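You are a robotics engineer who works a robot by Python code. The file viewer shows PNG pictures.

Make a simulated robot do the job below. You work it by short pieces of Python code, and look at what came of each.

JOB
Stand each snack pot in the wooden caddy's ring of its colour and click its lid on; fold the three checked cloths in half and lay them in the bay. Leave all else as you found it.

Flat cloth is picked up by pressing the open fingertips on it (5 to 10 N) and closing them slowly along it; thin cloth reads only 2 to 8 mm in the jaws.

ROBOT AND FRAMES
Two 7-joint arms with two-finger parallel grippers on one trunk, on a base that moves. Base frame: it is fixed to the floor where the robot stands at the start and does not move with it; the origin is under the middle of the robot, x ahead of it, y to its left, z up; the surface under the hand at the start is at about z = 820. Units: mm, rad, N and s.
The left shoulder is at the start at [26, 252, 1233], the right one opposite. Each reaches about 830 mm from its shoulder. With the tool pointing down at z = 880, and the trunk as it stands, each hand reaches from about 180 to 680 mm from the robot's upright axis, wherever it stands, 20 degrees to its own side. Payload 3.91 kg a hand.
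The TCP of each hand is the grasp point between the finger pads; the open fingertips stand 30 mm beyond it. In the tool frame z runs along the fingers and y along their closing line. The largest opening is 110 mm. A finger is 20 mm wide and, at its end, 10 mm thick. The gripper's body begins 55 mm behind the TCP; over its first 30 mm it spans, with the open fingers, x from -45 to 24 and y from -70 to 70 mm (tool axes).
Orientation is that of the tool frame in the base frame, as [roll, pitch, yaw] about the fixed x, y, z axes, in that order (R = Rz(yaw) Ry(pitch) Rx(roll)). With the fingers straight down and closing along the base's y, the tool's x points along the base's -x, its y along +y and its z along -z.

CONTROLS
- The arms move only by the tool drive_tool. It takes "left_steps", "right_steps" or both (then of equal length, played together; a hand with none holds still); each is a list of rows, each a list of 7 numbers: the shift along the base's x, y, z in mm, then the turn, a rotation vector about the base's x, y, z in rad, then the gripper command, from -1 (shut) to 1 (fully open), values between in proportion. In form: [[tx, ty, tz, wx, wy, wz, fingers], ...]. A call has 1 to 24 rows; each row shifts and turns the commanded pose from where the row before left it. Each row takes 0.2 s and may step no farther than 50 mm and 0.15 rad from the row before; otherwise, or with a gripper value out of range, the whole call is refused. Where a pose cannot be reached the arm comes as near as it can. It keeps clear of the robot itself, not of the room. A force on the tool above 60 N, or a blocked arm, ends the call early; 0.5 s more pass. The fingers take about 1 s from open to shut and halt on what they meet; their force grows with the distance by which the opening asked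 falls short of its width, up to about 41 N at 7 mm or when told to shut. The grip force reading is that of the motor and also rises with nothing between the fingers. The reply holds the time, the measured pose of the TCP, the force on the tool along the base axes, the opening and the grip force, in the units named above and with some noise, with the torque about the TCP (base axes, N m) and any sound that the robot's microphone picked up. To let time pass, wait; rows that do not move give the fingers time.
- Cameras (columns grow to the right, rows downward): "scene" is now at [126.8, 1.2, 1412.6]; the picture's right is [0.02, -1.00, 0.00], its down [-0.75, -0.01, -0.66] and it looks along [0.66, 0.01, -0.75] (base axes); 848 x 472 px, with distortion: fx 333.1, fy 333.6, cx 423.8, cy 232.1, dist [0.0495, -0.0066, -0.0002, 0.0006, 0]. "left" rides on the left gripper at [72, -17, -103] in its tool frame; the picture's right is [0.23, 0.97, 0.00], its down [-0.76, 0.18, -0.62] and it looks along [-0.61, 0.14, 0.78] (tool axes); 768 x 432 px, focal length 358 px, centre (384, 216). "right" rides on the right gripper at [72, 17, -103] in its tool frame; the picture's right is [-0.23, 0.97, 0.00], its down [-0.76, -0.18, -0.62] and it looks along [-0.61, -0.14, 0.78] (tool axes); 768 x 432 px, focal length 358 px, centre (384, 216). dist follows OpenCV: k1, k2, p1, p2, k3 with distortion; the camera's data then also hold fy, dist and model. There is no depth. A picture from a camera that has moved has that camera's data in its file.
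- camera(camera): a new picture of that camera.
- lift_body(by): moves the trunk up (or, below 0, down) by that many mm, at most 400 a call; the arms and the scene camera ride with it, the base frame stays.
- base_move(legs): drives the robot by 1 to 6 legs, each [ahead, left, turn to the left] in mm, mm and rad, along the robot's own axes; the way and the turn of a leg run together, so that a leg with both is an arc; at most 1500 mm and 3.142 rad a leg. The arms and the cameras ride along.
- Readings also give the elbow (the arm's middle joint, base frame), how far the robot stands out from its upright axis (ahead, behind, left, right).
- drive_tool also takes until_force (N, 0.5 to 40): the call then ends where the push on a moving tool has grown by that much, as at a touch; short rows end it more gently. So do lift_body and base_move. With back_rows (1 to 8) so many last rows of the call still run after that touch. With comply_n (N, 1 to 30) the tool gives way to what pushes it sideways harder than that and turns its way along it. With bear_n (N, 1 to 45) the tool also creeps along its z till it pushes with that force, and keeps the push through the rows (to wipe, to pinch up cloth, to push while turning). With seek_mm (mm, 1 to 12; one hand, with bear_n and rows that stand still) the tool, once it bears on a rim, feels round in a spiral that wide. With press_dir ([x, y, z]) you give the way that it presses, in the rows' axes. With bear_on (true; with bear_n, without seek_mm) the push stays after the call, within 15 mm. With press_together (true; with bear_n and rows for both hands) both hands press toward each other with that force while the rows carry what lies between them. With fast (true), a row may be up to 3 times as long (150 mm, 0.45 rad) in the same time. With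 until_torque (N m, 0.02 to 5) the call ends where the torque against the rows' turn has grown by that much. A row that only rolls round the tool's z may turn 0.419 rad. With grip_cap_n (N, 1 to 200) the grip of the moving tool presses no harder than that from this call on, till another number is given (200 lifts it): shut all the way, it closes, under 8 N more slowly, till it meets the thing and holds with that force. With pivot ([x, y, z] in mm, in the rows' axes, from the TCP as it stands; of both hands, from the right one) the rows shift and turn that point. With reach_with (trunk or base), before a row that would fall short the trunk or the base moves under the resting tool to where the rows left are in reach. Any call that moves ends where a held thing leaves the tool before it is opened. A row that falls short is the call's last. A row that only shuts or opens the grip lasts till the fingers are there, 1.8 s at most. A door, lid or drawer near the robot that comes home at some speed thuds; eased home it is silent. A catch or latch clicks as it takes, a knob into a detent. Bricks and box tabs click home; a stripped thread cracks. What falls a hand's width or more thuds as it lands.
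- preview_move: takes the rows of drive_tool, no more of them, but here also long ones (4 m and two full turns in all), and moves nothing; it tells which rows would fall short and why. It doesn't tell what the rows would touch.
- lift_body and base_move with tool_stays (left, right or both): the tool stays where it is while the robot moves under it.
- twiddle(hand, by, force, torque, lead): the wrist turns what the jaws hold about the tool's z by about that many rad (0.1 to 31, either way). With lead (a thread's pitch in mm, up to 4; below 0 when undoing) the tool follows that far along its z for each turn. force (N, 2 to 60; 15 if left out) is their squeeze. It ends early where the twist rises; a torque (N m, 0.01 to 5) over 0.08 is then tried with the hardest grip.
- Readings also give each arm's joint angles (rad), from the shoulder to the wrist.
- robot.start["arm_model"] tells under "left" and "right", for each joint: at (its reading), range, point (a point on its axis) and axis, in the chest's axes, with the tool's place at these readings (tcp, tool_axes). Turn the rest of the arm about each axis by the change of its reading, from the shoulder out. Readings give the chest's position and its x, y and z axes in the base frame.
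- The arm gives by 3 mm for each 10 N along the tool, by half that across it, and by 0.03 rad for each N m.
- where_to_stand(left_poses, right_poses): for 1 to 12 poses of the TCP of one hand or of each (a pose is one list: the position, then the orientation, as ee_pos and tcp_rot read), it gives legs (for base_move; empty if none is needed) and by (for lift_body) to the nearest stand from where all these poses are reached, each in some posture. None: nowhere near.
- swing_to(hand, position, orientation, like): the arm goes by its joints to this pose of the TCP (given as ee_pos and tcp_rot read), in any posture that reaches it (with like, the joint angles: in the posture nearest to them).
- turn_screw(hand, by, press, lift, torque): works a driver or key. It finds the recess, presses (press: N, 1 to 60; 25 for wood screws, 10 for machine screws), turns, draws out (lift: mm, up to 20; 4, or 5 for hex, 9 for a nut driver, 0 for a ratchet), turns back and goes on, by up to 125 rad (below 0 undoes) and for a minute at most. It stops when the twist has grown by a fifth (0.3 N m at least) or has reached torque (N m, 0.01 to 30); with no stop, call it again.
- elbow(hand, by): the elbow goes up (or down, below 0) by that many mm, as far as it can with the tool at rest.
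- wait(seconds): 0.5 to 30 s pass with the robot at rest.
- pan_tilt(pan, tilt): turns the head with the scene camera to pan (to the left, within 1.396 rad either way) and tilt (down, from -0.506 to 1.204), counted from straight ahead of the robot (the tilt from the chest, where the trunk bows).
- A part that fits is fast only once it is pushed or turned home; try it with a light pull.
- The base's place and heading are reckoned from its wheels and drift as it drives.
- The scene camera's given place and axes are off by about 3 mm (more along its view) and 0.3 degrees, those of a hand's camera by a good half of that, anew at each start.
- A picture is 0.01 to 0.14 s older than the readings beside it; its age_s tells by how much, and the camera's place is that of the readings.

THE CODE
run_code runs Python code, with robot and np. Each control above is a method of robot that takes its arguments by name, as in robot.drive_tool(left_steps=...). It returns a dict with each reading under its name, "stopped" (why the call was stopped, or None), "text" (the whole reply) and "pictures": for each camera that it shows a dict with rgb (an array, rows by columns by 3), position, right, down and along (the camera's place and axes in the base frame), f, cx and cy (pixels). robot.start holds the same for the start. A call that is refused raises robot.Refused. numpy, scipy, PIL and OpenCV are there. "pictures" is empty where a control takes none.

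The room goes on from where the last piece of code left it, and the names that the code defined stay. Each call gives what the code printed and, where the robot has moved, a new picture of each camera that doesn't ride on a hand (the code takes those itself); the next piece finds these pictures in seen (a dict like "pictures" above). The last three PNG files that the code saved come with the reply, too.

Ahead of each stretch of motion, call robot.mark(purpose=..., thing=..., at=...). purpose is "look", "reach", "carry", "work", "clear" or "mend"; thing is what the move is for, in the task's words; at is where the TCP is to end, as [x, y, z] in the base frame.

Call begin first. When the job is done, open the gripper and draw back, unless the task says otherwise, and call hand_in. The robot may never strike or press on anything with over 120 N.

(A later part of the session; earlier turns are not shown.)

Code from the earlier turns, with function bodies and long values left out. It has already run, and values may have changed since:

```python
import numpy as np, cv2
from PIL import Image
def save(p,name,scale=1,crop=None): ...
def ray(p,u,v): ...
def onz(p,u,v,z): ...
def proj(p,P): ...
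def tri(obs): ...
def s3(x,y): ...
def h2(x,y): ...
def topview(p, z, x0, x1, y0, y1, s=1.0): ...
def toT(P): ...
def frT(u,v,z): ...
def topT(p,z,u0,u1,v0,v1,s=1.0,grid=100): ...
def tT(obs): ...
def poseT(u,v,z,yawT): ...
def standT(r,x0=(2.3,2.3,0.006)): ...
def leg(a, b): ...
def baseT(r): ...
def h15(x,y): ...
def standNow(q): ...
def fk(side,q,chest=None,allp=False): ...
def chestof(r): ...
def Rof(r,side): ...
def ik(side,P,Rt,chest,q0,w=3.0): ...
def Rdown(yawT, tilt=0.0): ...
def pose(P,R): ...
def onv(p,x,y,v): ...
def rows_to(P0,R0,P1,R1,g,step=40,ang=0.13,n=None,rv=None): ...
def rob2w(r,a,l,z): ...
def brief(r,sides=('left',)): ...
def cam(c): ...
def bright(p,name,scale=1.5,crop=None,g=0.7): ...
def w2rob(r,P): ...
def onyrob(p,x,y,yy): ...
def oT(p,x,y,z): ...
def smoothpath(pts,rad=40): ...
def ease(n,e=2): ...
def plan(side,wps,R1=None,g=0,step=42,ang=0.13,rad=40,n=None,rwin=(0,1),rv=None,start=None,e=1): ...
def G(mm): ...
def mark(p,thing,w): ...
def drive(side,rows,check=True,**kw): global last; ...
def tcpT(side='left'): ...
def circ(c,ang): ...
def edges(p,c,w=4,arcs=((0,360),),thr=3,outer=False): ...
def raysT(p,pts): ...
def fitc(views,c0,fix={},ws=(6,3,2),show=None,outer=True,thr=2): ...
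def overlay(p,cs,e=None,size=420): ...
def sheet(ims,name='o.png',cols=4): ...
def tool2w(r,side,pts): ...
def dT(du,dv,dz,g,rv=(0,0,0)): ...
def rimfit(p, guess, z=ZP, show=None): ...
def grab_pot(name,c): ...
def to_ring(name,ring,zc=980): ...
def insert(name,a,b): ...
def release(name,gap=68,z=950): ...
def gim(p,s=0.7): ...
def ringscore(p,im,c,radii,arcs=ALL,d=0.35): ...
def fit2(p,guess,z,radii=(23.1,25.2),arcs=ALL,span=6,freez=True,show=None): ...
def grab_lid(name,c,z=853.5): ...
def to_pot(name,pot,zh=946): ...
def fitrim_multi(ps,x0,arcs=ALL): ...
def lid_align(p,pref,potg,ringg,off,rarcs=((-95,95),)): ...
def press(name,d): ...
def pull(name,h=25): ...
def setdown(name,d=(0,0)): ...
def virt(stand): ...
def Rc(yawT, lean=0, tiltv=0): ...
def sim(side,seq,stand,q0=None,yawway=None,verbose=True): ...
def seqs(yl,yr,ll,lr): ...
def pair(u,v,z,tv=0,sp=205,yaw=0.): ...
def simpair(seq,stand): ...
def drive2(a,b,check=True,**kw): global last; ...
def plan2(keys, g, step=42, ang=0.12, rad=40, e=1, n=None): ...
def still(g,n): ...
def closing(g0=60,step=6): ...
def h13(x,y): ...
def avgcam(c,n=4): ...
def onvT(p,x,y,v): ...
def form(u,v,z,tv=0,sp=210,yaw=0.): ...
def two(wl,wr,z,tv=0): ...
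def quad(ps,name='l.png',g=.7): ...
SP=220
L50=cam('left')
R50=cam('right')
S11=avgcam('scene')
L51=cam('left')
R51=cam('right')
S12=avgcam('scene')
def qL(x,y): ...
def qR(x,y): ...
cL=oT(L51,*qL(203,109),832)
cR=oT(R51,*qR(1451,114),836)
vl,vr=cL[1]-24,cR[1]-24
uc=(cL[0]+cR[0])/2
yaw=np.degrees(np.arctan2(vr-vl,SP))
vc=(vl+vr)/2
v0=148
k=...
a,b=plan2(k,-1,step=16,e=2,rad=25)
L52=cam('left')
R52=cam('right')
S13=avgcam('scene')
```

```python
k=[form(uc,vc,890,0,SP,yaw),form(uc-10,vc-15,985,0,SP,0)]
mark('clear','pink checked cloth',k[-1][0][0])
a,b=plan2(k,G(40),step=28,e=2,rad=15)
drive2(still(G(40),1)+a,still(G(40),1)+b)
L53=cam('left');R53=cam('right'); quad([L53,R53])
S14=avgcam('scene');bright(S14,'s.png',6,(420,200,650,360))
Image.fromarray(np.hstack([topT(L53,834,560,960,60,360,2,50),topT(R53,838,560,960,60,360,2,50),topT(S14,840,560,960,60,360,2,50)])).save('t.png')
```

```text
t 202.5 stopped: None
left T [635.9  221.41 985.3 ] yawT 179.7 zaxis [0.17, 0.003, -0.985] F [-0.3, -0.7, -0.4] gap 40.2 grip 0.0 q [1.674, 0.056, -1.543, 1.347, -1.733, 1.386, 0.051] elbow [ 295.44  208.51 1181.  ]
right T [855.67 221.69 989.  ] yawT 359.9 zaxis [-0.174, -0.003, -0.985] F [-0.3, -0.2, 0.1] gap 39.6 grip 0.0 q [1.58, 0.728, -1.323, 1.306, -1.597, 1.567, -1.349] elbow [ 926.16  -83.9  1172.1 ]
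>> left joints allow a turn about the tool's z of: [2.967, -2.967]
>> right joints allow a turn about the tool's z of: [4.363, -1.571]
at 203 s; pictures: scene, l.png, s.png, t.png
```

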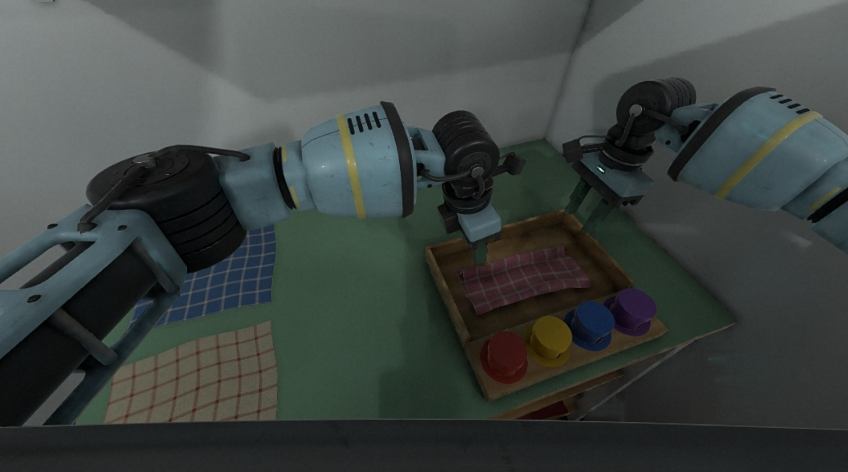

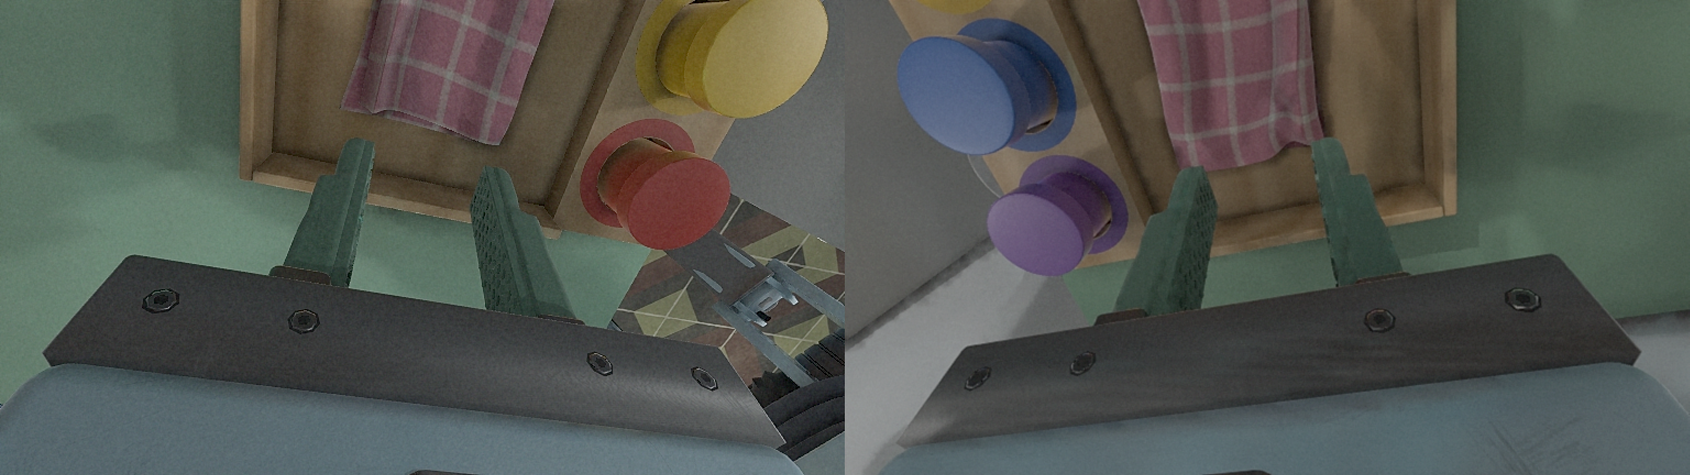

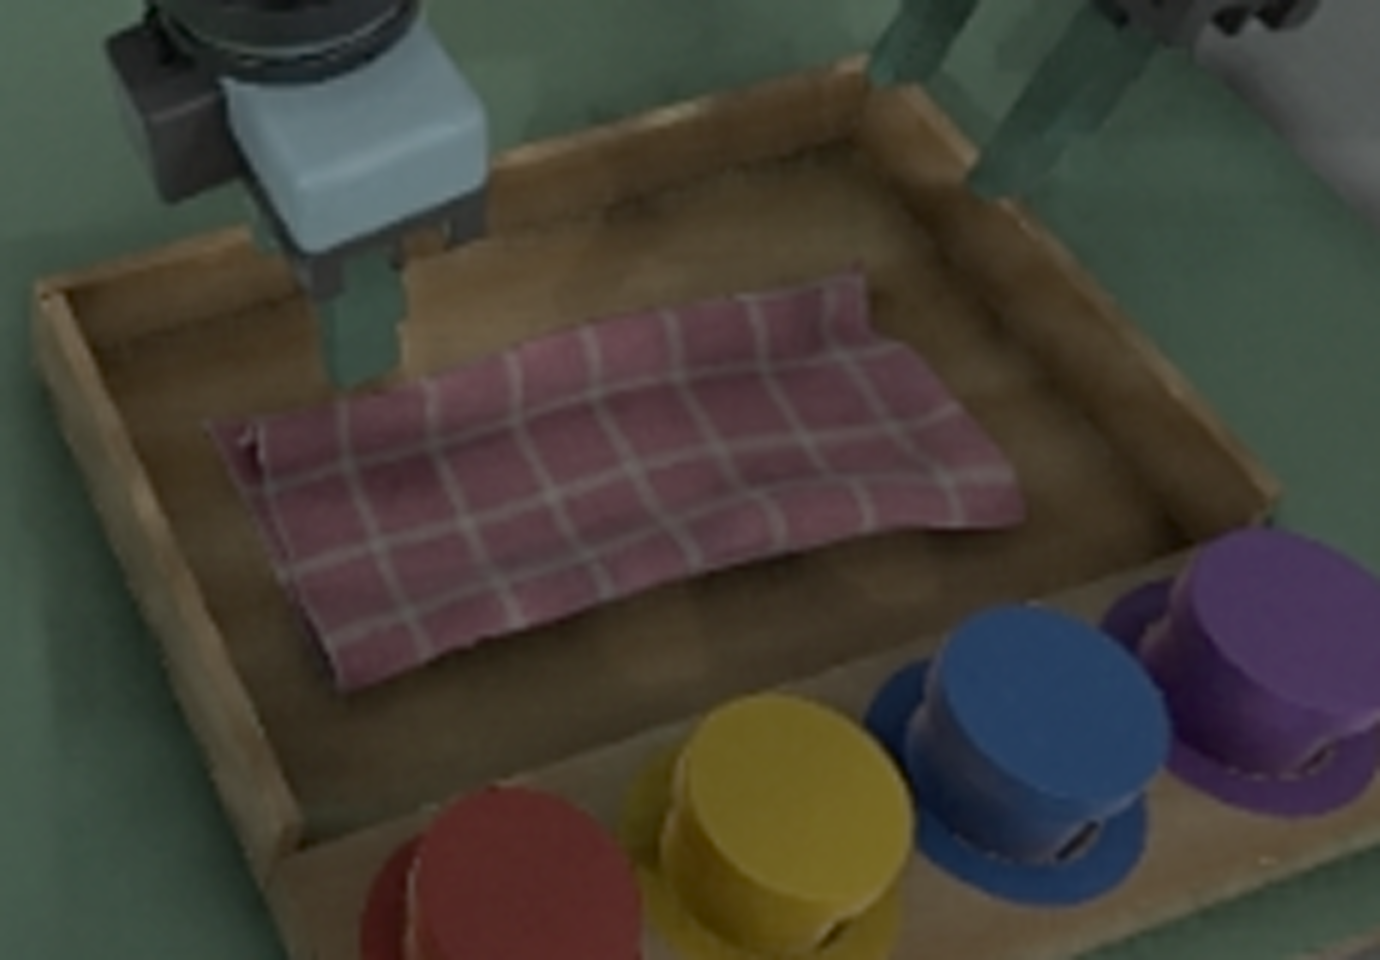

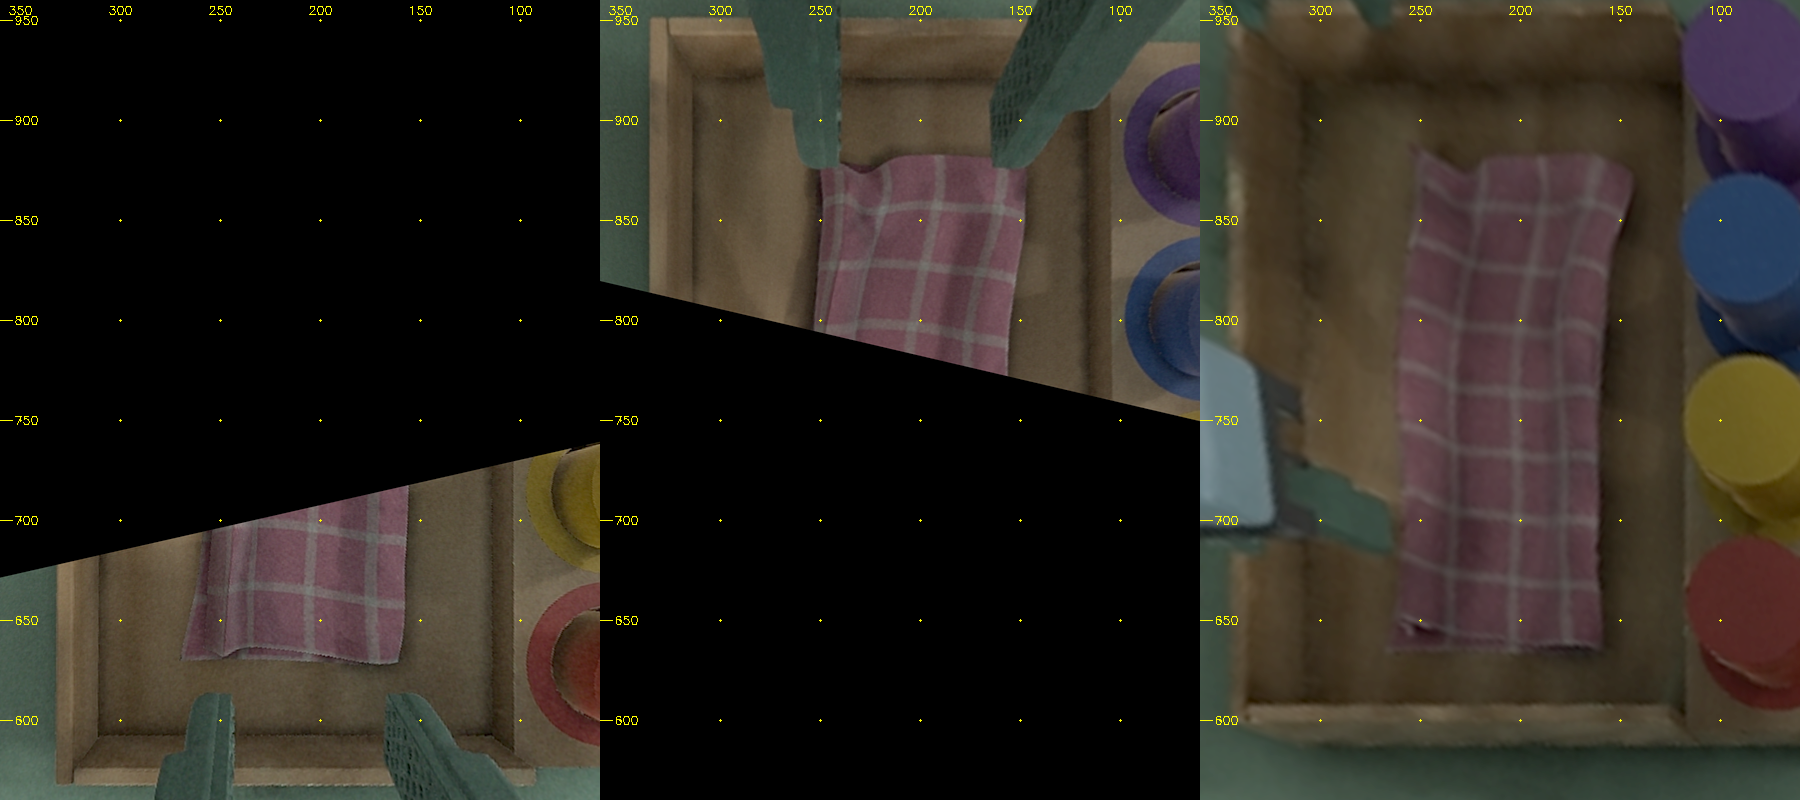

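```python
wl,wr=(646,246),(865,230)
mark('mend','pink checked cloth',(*wl,868))
a,b=plan2([two(wl,wr,905),two(wl,wr,868)],G(34),step=34,e=2)
drive2(a,b)
L54=cam('left');R54=cam('right')
drive2(still(G(16),1)+still(-1,1),still(G(16),1)+still(-1,1),check=False)
L55=cam('left');R55=cam('right'); quad([L54,R54,L55,R55])
```

```text
t 204.2 stopped: None
left T [646.06 246.44 867.9 ] yawT 175.9 zaxis [0.174, -0.012, -0.985] F [-0.3, -0.6, 0.0] gap 34.2 grip 0.0 q [1.499, -0.038, -1.625, 1.035, -1.796, 1.203, -0.209] elbow [ 320.22  181.67 1123.  ]
right T [865.12 230.4  872.3 ] yawT 356.1 zaxis [-0.175, 0.008, -0.985] F [-0.1, -0.2, 0.0] gap 33.6 grip 0.1 q [1.415, 0.635, -1.36, 1.093, -1.667, 1.363, -1.426] elbow [ 903.87  -73.61 1123.2 ]
>> left joints allow a turn about the tool's z of: [2.793, -3.316]
>> right joints allow a turn about the tool's z of: [4.363, -1.571]
t 214.3 stopped: None
left T [645.97 246.41 868.  ] yawT 176.0 zaxis [0.174, -0.013, -0.985] F [-0.1, -0.6, 0.2] gap 2.6 grip 41.3 q [1.499, -0.038, -1.625, 1.035, -1.796, 1.203, -0.208] elbow [ 319.33  181.21 1122.8 ]
right T [864.75 230.25 872.5 ] yawT 356.1 zaxis [-0.175, 0.01, -0.985] F [0.0, 0.3, 0.4] gap 7.6 grip 16.1 q [1.415, 0.637, -1.36, 1.094, -1.667, 1.363, -1.424] elbow [ 903.87  -73.61 1123.2 ]
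>> left joints allow a turn about the tool's z of: [2.793, -3.316]
>> right joints allow a turn about the tool's z of: [4.363, -1.571]
at 214 s; pictures: scene, l.png
```

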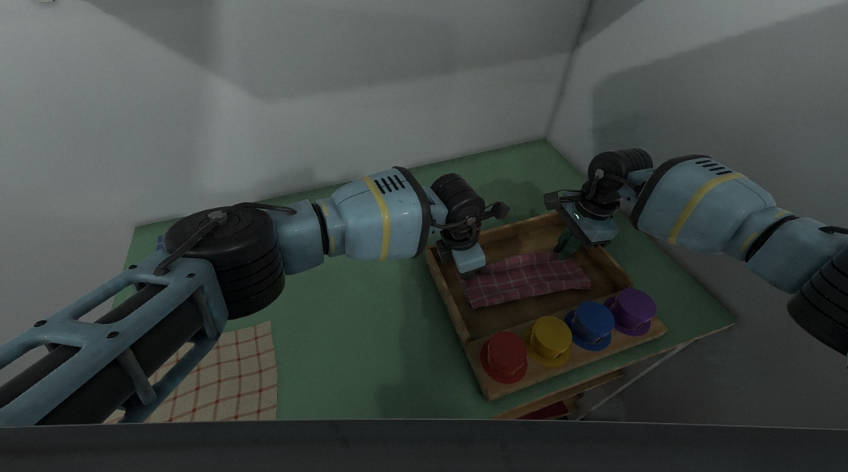

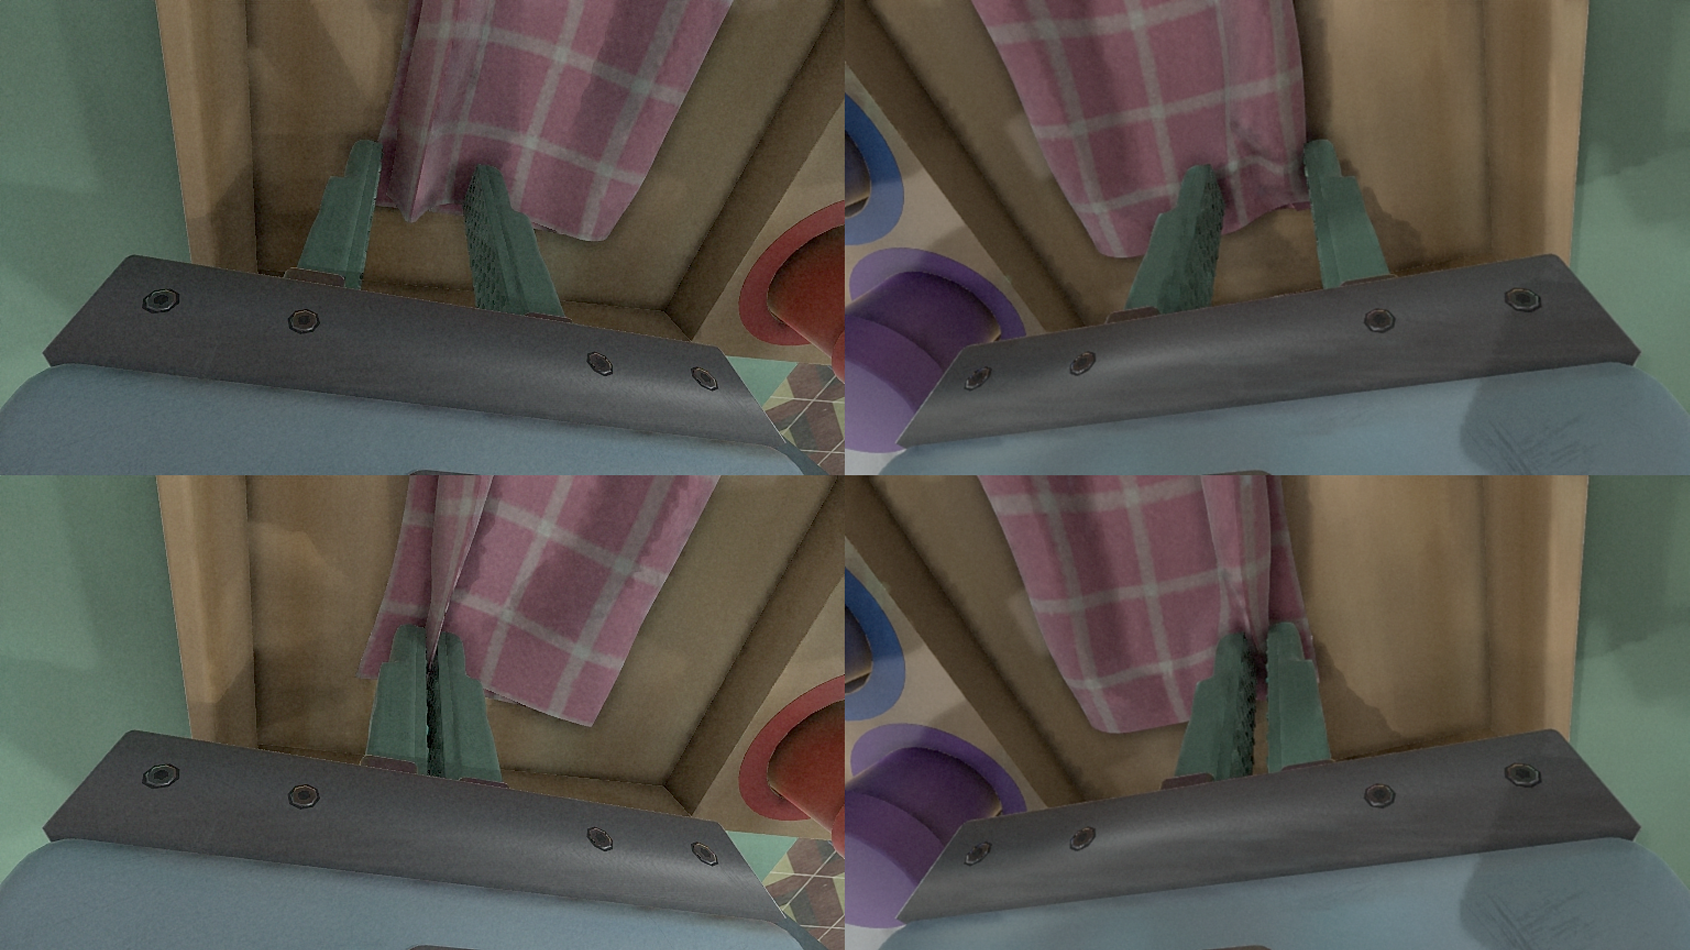

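```python
SP=219.4; yaw=-4.3; uc=755.4
k=[form(uc,228,895,0,SP,yaw),form(uc,195,928,0,SP,yaw),form(uc,158,942,0,SP,yaw),form(uc,130,932,0,SP,yaw*.6)]
mark('mend','pink checked cloth',k[-1][0][0])
a,b=plan2(k,-1,step=16,e=2,rad=20); print(len(a))
drive2(a,b)
L56=cam('left');R56=cam('right'); quad([L56,R56])
S15=avgcam('scene');bright(S15,'s.png',5,(420,170,680,360))
```

```text
12
t 217.2 stopped: None
left T [645.64 134.45 931.9 ] yawT 177.5 zaxis [0.17, -0.008, -0.985] F [0.0, -0.6, 0.3] gap 2.6 grip 41.3 q [1.578, -0.003, -1.628, 1.501, -1.854, 1.333, 0.246] elbow [ 310.83  194.19 1148.  ]
right T [865.02 124.89 936.7 ] yawT 357.3 zaxis [-0.172, 0.008, -0.985] F [-0.1, 0.1, 0.0] gap 2.0 grip 40.4 q [1.407, 1.009, -1.321, 1.679, -1.635, 1.429, -1.225] elbow [ 965.12 -176.13 1155.9 ]
>> left joints allow a turn about the tool's z of: [3.142, -3.142]
>> right joints allow a turn about the tool's z of: [4.189, -1.745]
at 217 s; pictures: scene, l.png, s.png
```

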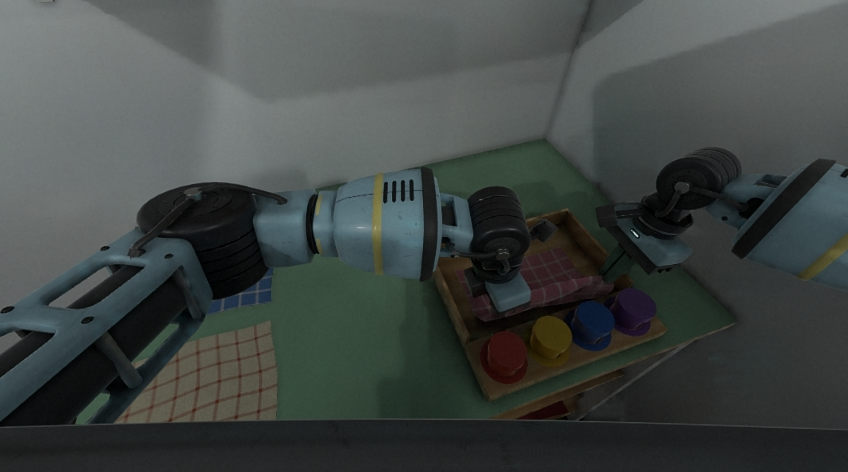

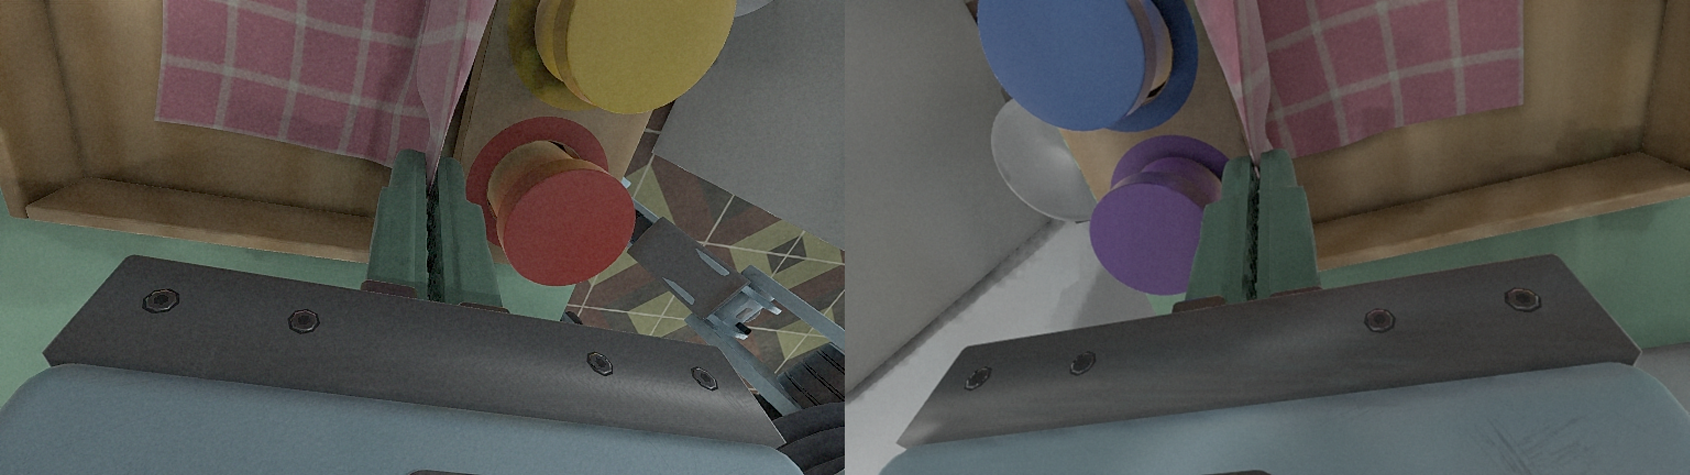

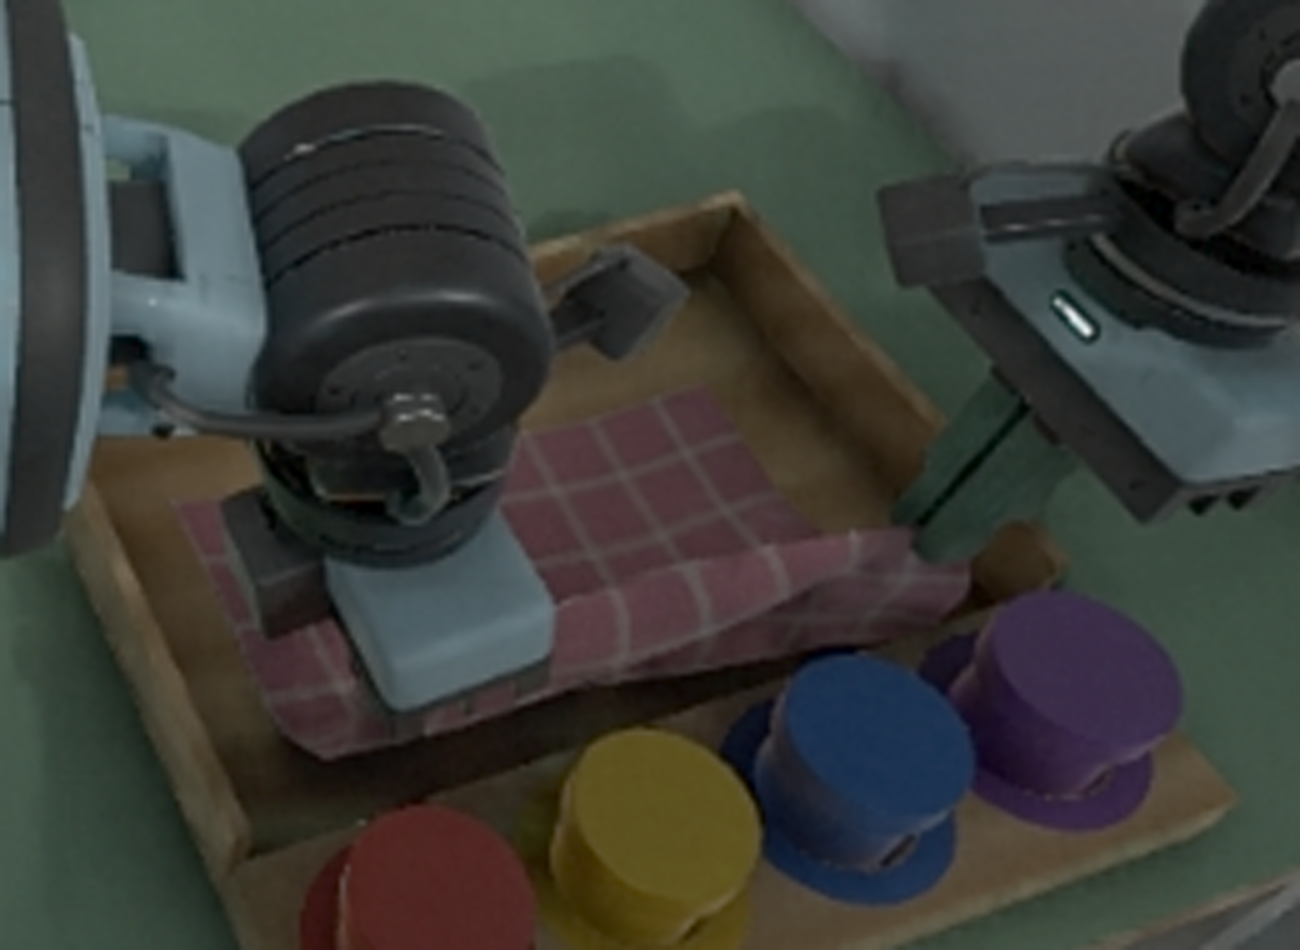

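```python
cL=oT(L56,*qL(155,121),832); cR=oT(R56,*qR(1523,104),836); print(cL,cR)
vl,vr=cL[1]-40,cR[1]-40; uc=(cL[0]+cR[0])/2; yaw=np.degrees(np.arctan2(vr-vl,SP)); vc=(vl+vr)/2; print(uc,vc,yaw)
v0=130
k=[form(uc,v0+(vc-v0)*.35,934,0,SP,yaw*.7),form(uc,v0+(vc-v0)*.76,910,0,SP,yaw),form(uc,vc-2,884,0,SP,yaw),form(uc,vc,872,0,SP,yaw)]
mark('mend','pink checked cloth',k[-1][0][0])
a,b=plan2(k,-1,step=16,e=2,rad=25); print(len(a))
drive2(a,b)
L57=cam('left');R57=cam('right'); quad([L57,R57])
S16=avgcam('scene');bright(S16,'s.png',5,(420,170,680,360))
```

```text
[630.25 269.25 832.  ] [882.27 253.82 836.  ]
756.2622306728836 221.535125709265 -4.021808614903859
10
t 219.6 stopped: None
left T [647.19 230.1  871.6 ] yawT 176.1 zaxis [0.173, -0.012, -0.985] F [-0.4, -0.5, 0.0] gap 2.6 grip 40.8 q [1.497, -0.031, -1.634, 1.1, -1.812, 1.208, -0.145] elbow [ 316.56  182.48 1124.  ]
right T [866.17 214.25 876.2 ] yawT 356.2 zaxis [-0.175, 0.01, -0.985] F [0.2, 0.0, 0.3] gap 2.0 grip 41.8 q [1.407, 0.696, -1.368, 1.187, -1.662, 1.358, -1.391] elbow [ 915.47  -89.23 1125.9 ]
>> left joints allow a turn about the tool's z of: [2.793, -3.491]
>> right joints allow a turn about the tool's z of: [4.363, -1.571]
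at 220 s; pictures: scene, l.png, s.png
```

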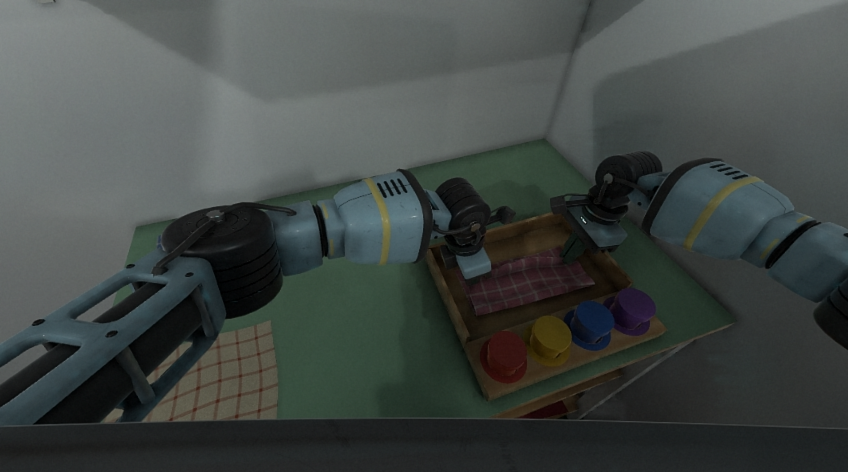

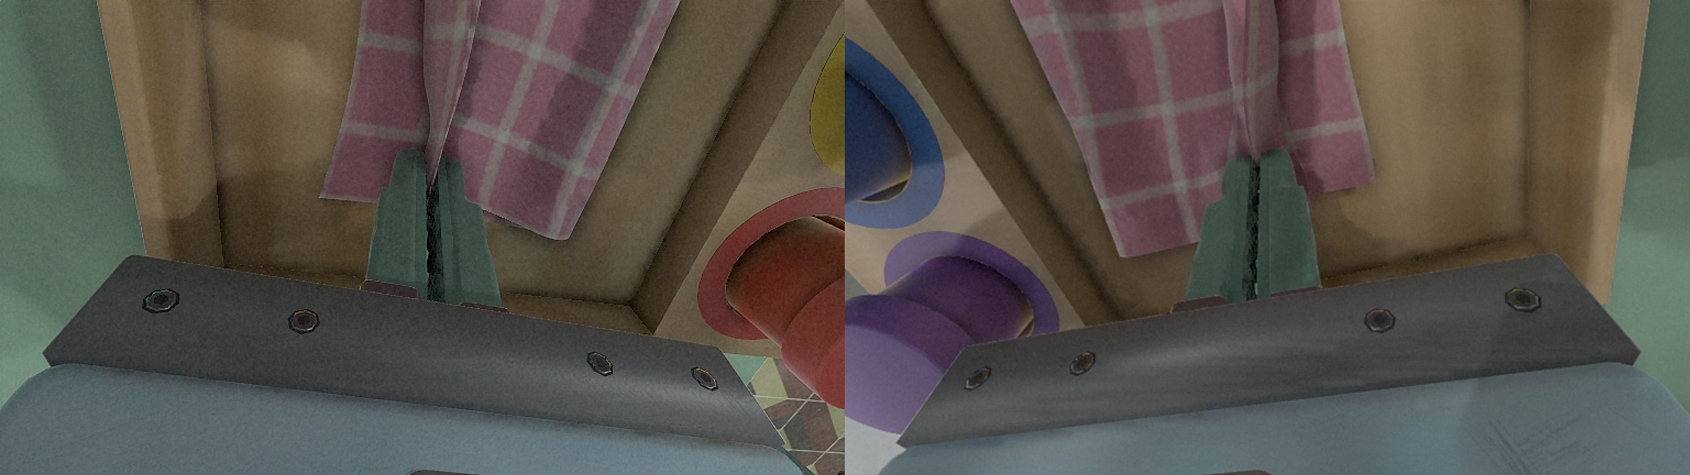

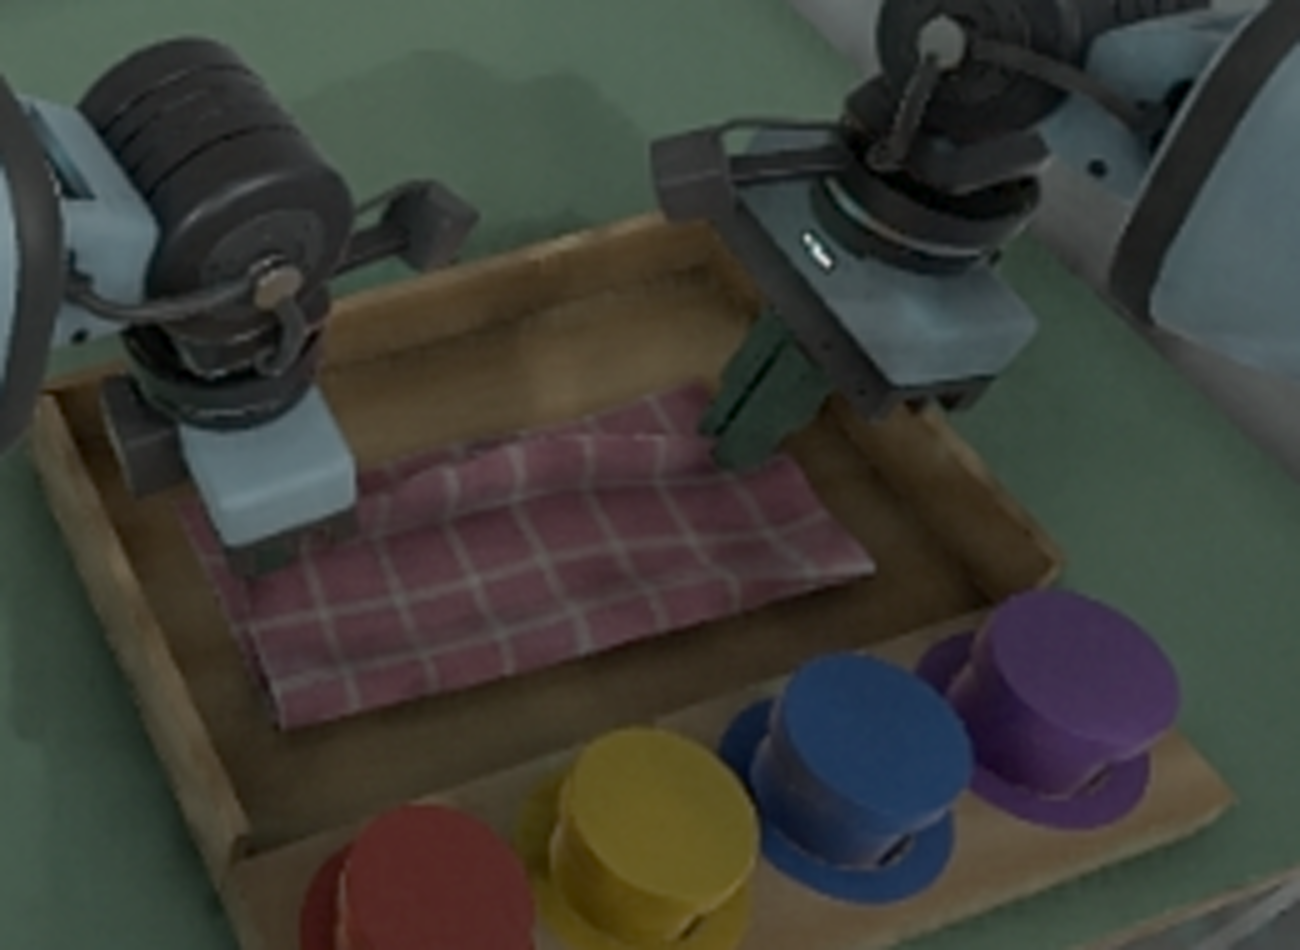

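```python
mark('mend','pink checked cloth',(647,228,893))
a,b=plan2([form(uc,vc-3,893,0,SP,yaw)],-1,step=10,e=1)
drive2(a+still(G(70),1),b+still(G(70),1))
L58=cam('left');R58=cam('right'); quad([L58,R58])
S17=avgcam('scene');bright(S17,'s.png',5,(420,170,680,360))
```

```text
t 221.3 stopped: None
left T [646.58 225.66 893.5 ] yawT 175.6 zaxis [0.174, -0.014, -0.985] F [0.0, -0.5, -0.2] gap 70.4 grip 0.1 q [1.531, -0.012, -1.62, 1.162, -1.801, 1.243, -0.117] elbow [ 313.1   188.74 1134.9 ]
right T [865.53 210.44 898.  ] yawT 355.6 zaxis [-0.175, 0.013, -0.985] F [0.1, 0.1, 0.0] gap 69.8 grip 0.0 q [1.431, 0.728, -1.36, 1.25, -1.655, 1.389, -1.349] elbow [ 922.01  -95.13 1135.1 ]
>> left joints allow a turn about the tool's z of: [2.793, -3.491]
>> right joints allow a turn about the tool's z of: [4.363, -1.571]
at 221 s; pictures: scene, l.png, s.png
```

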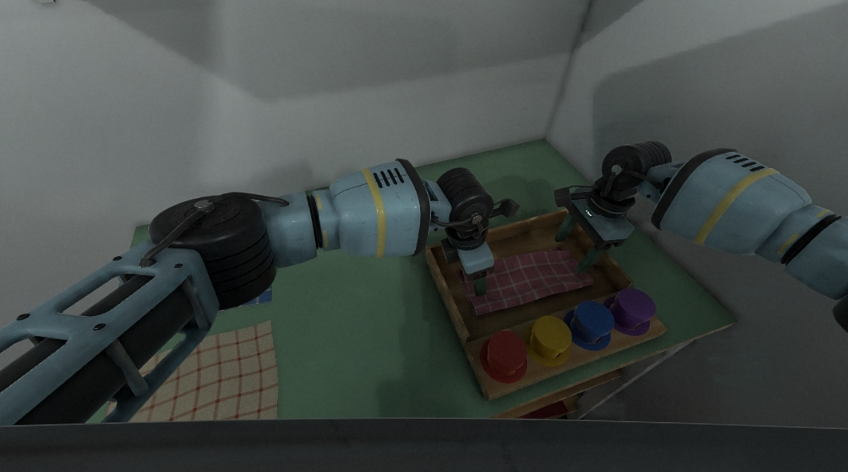

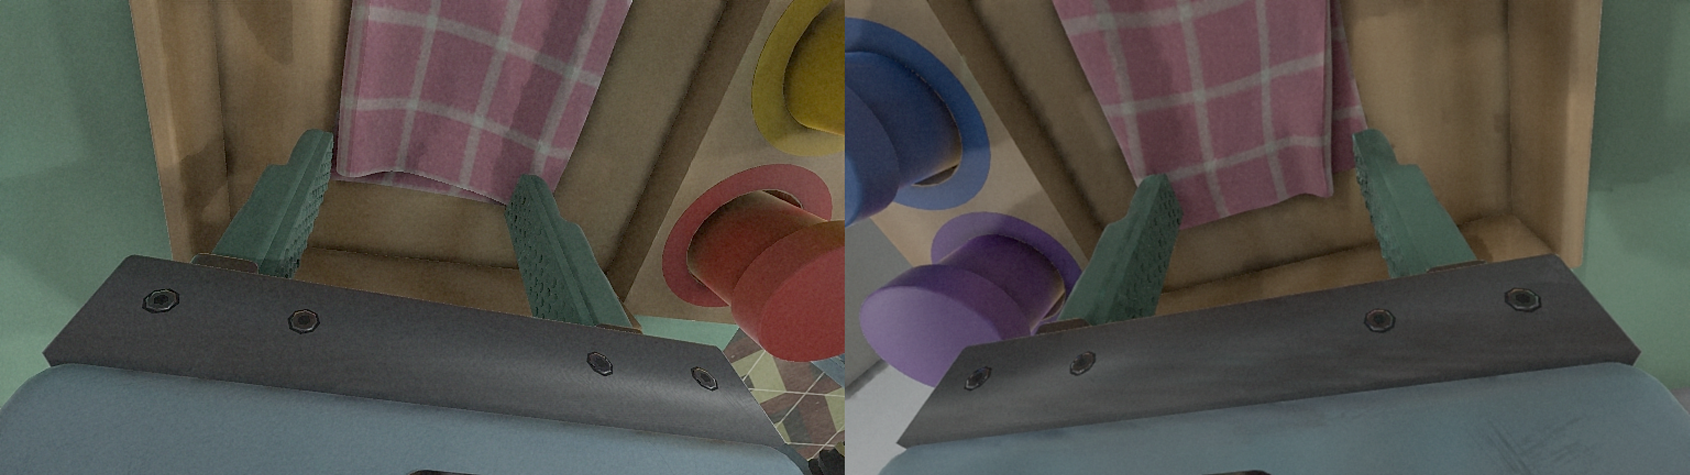

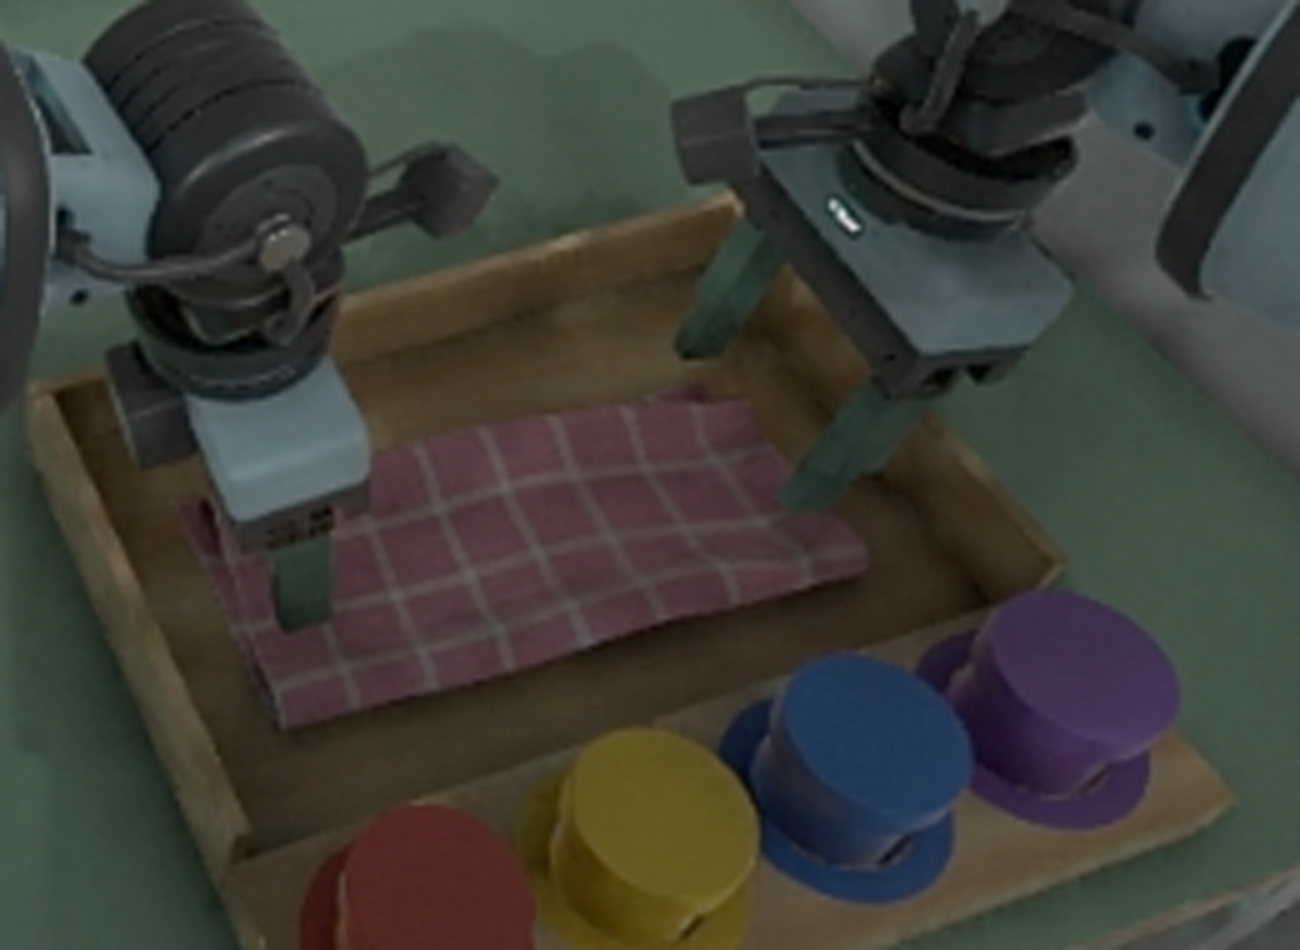

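```python
La=avgcam('left');Ra=avgcam('right')
bright(La,'l.png',6,(270,60,480,210)); bright(Ra,'r.png',6,(290,60,500,210))
bright(avgcam('scene',8),'s.png',12,(445,240,610,325),g=.55)
```

```text
at 221 s; pictures: l.png, r.png, s.png
```

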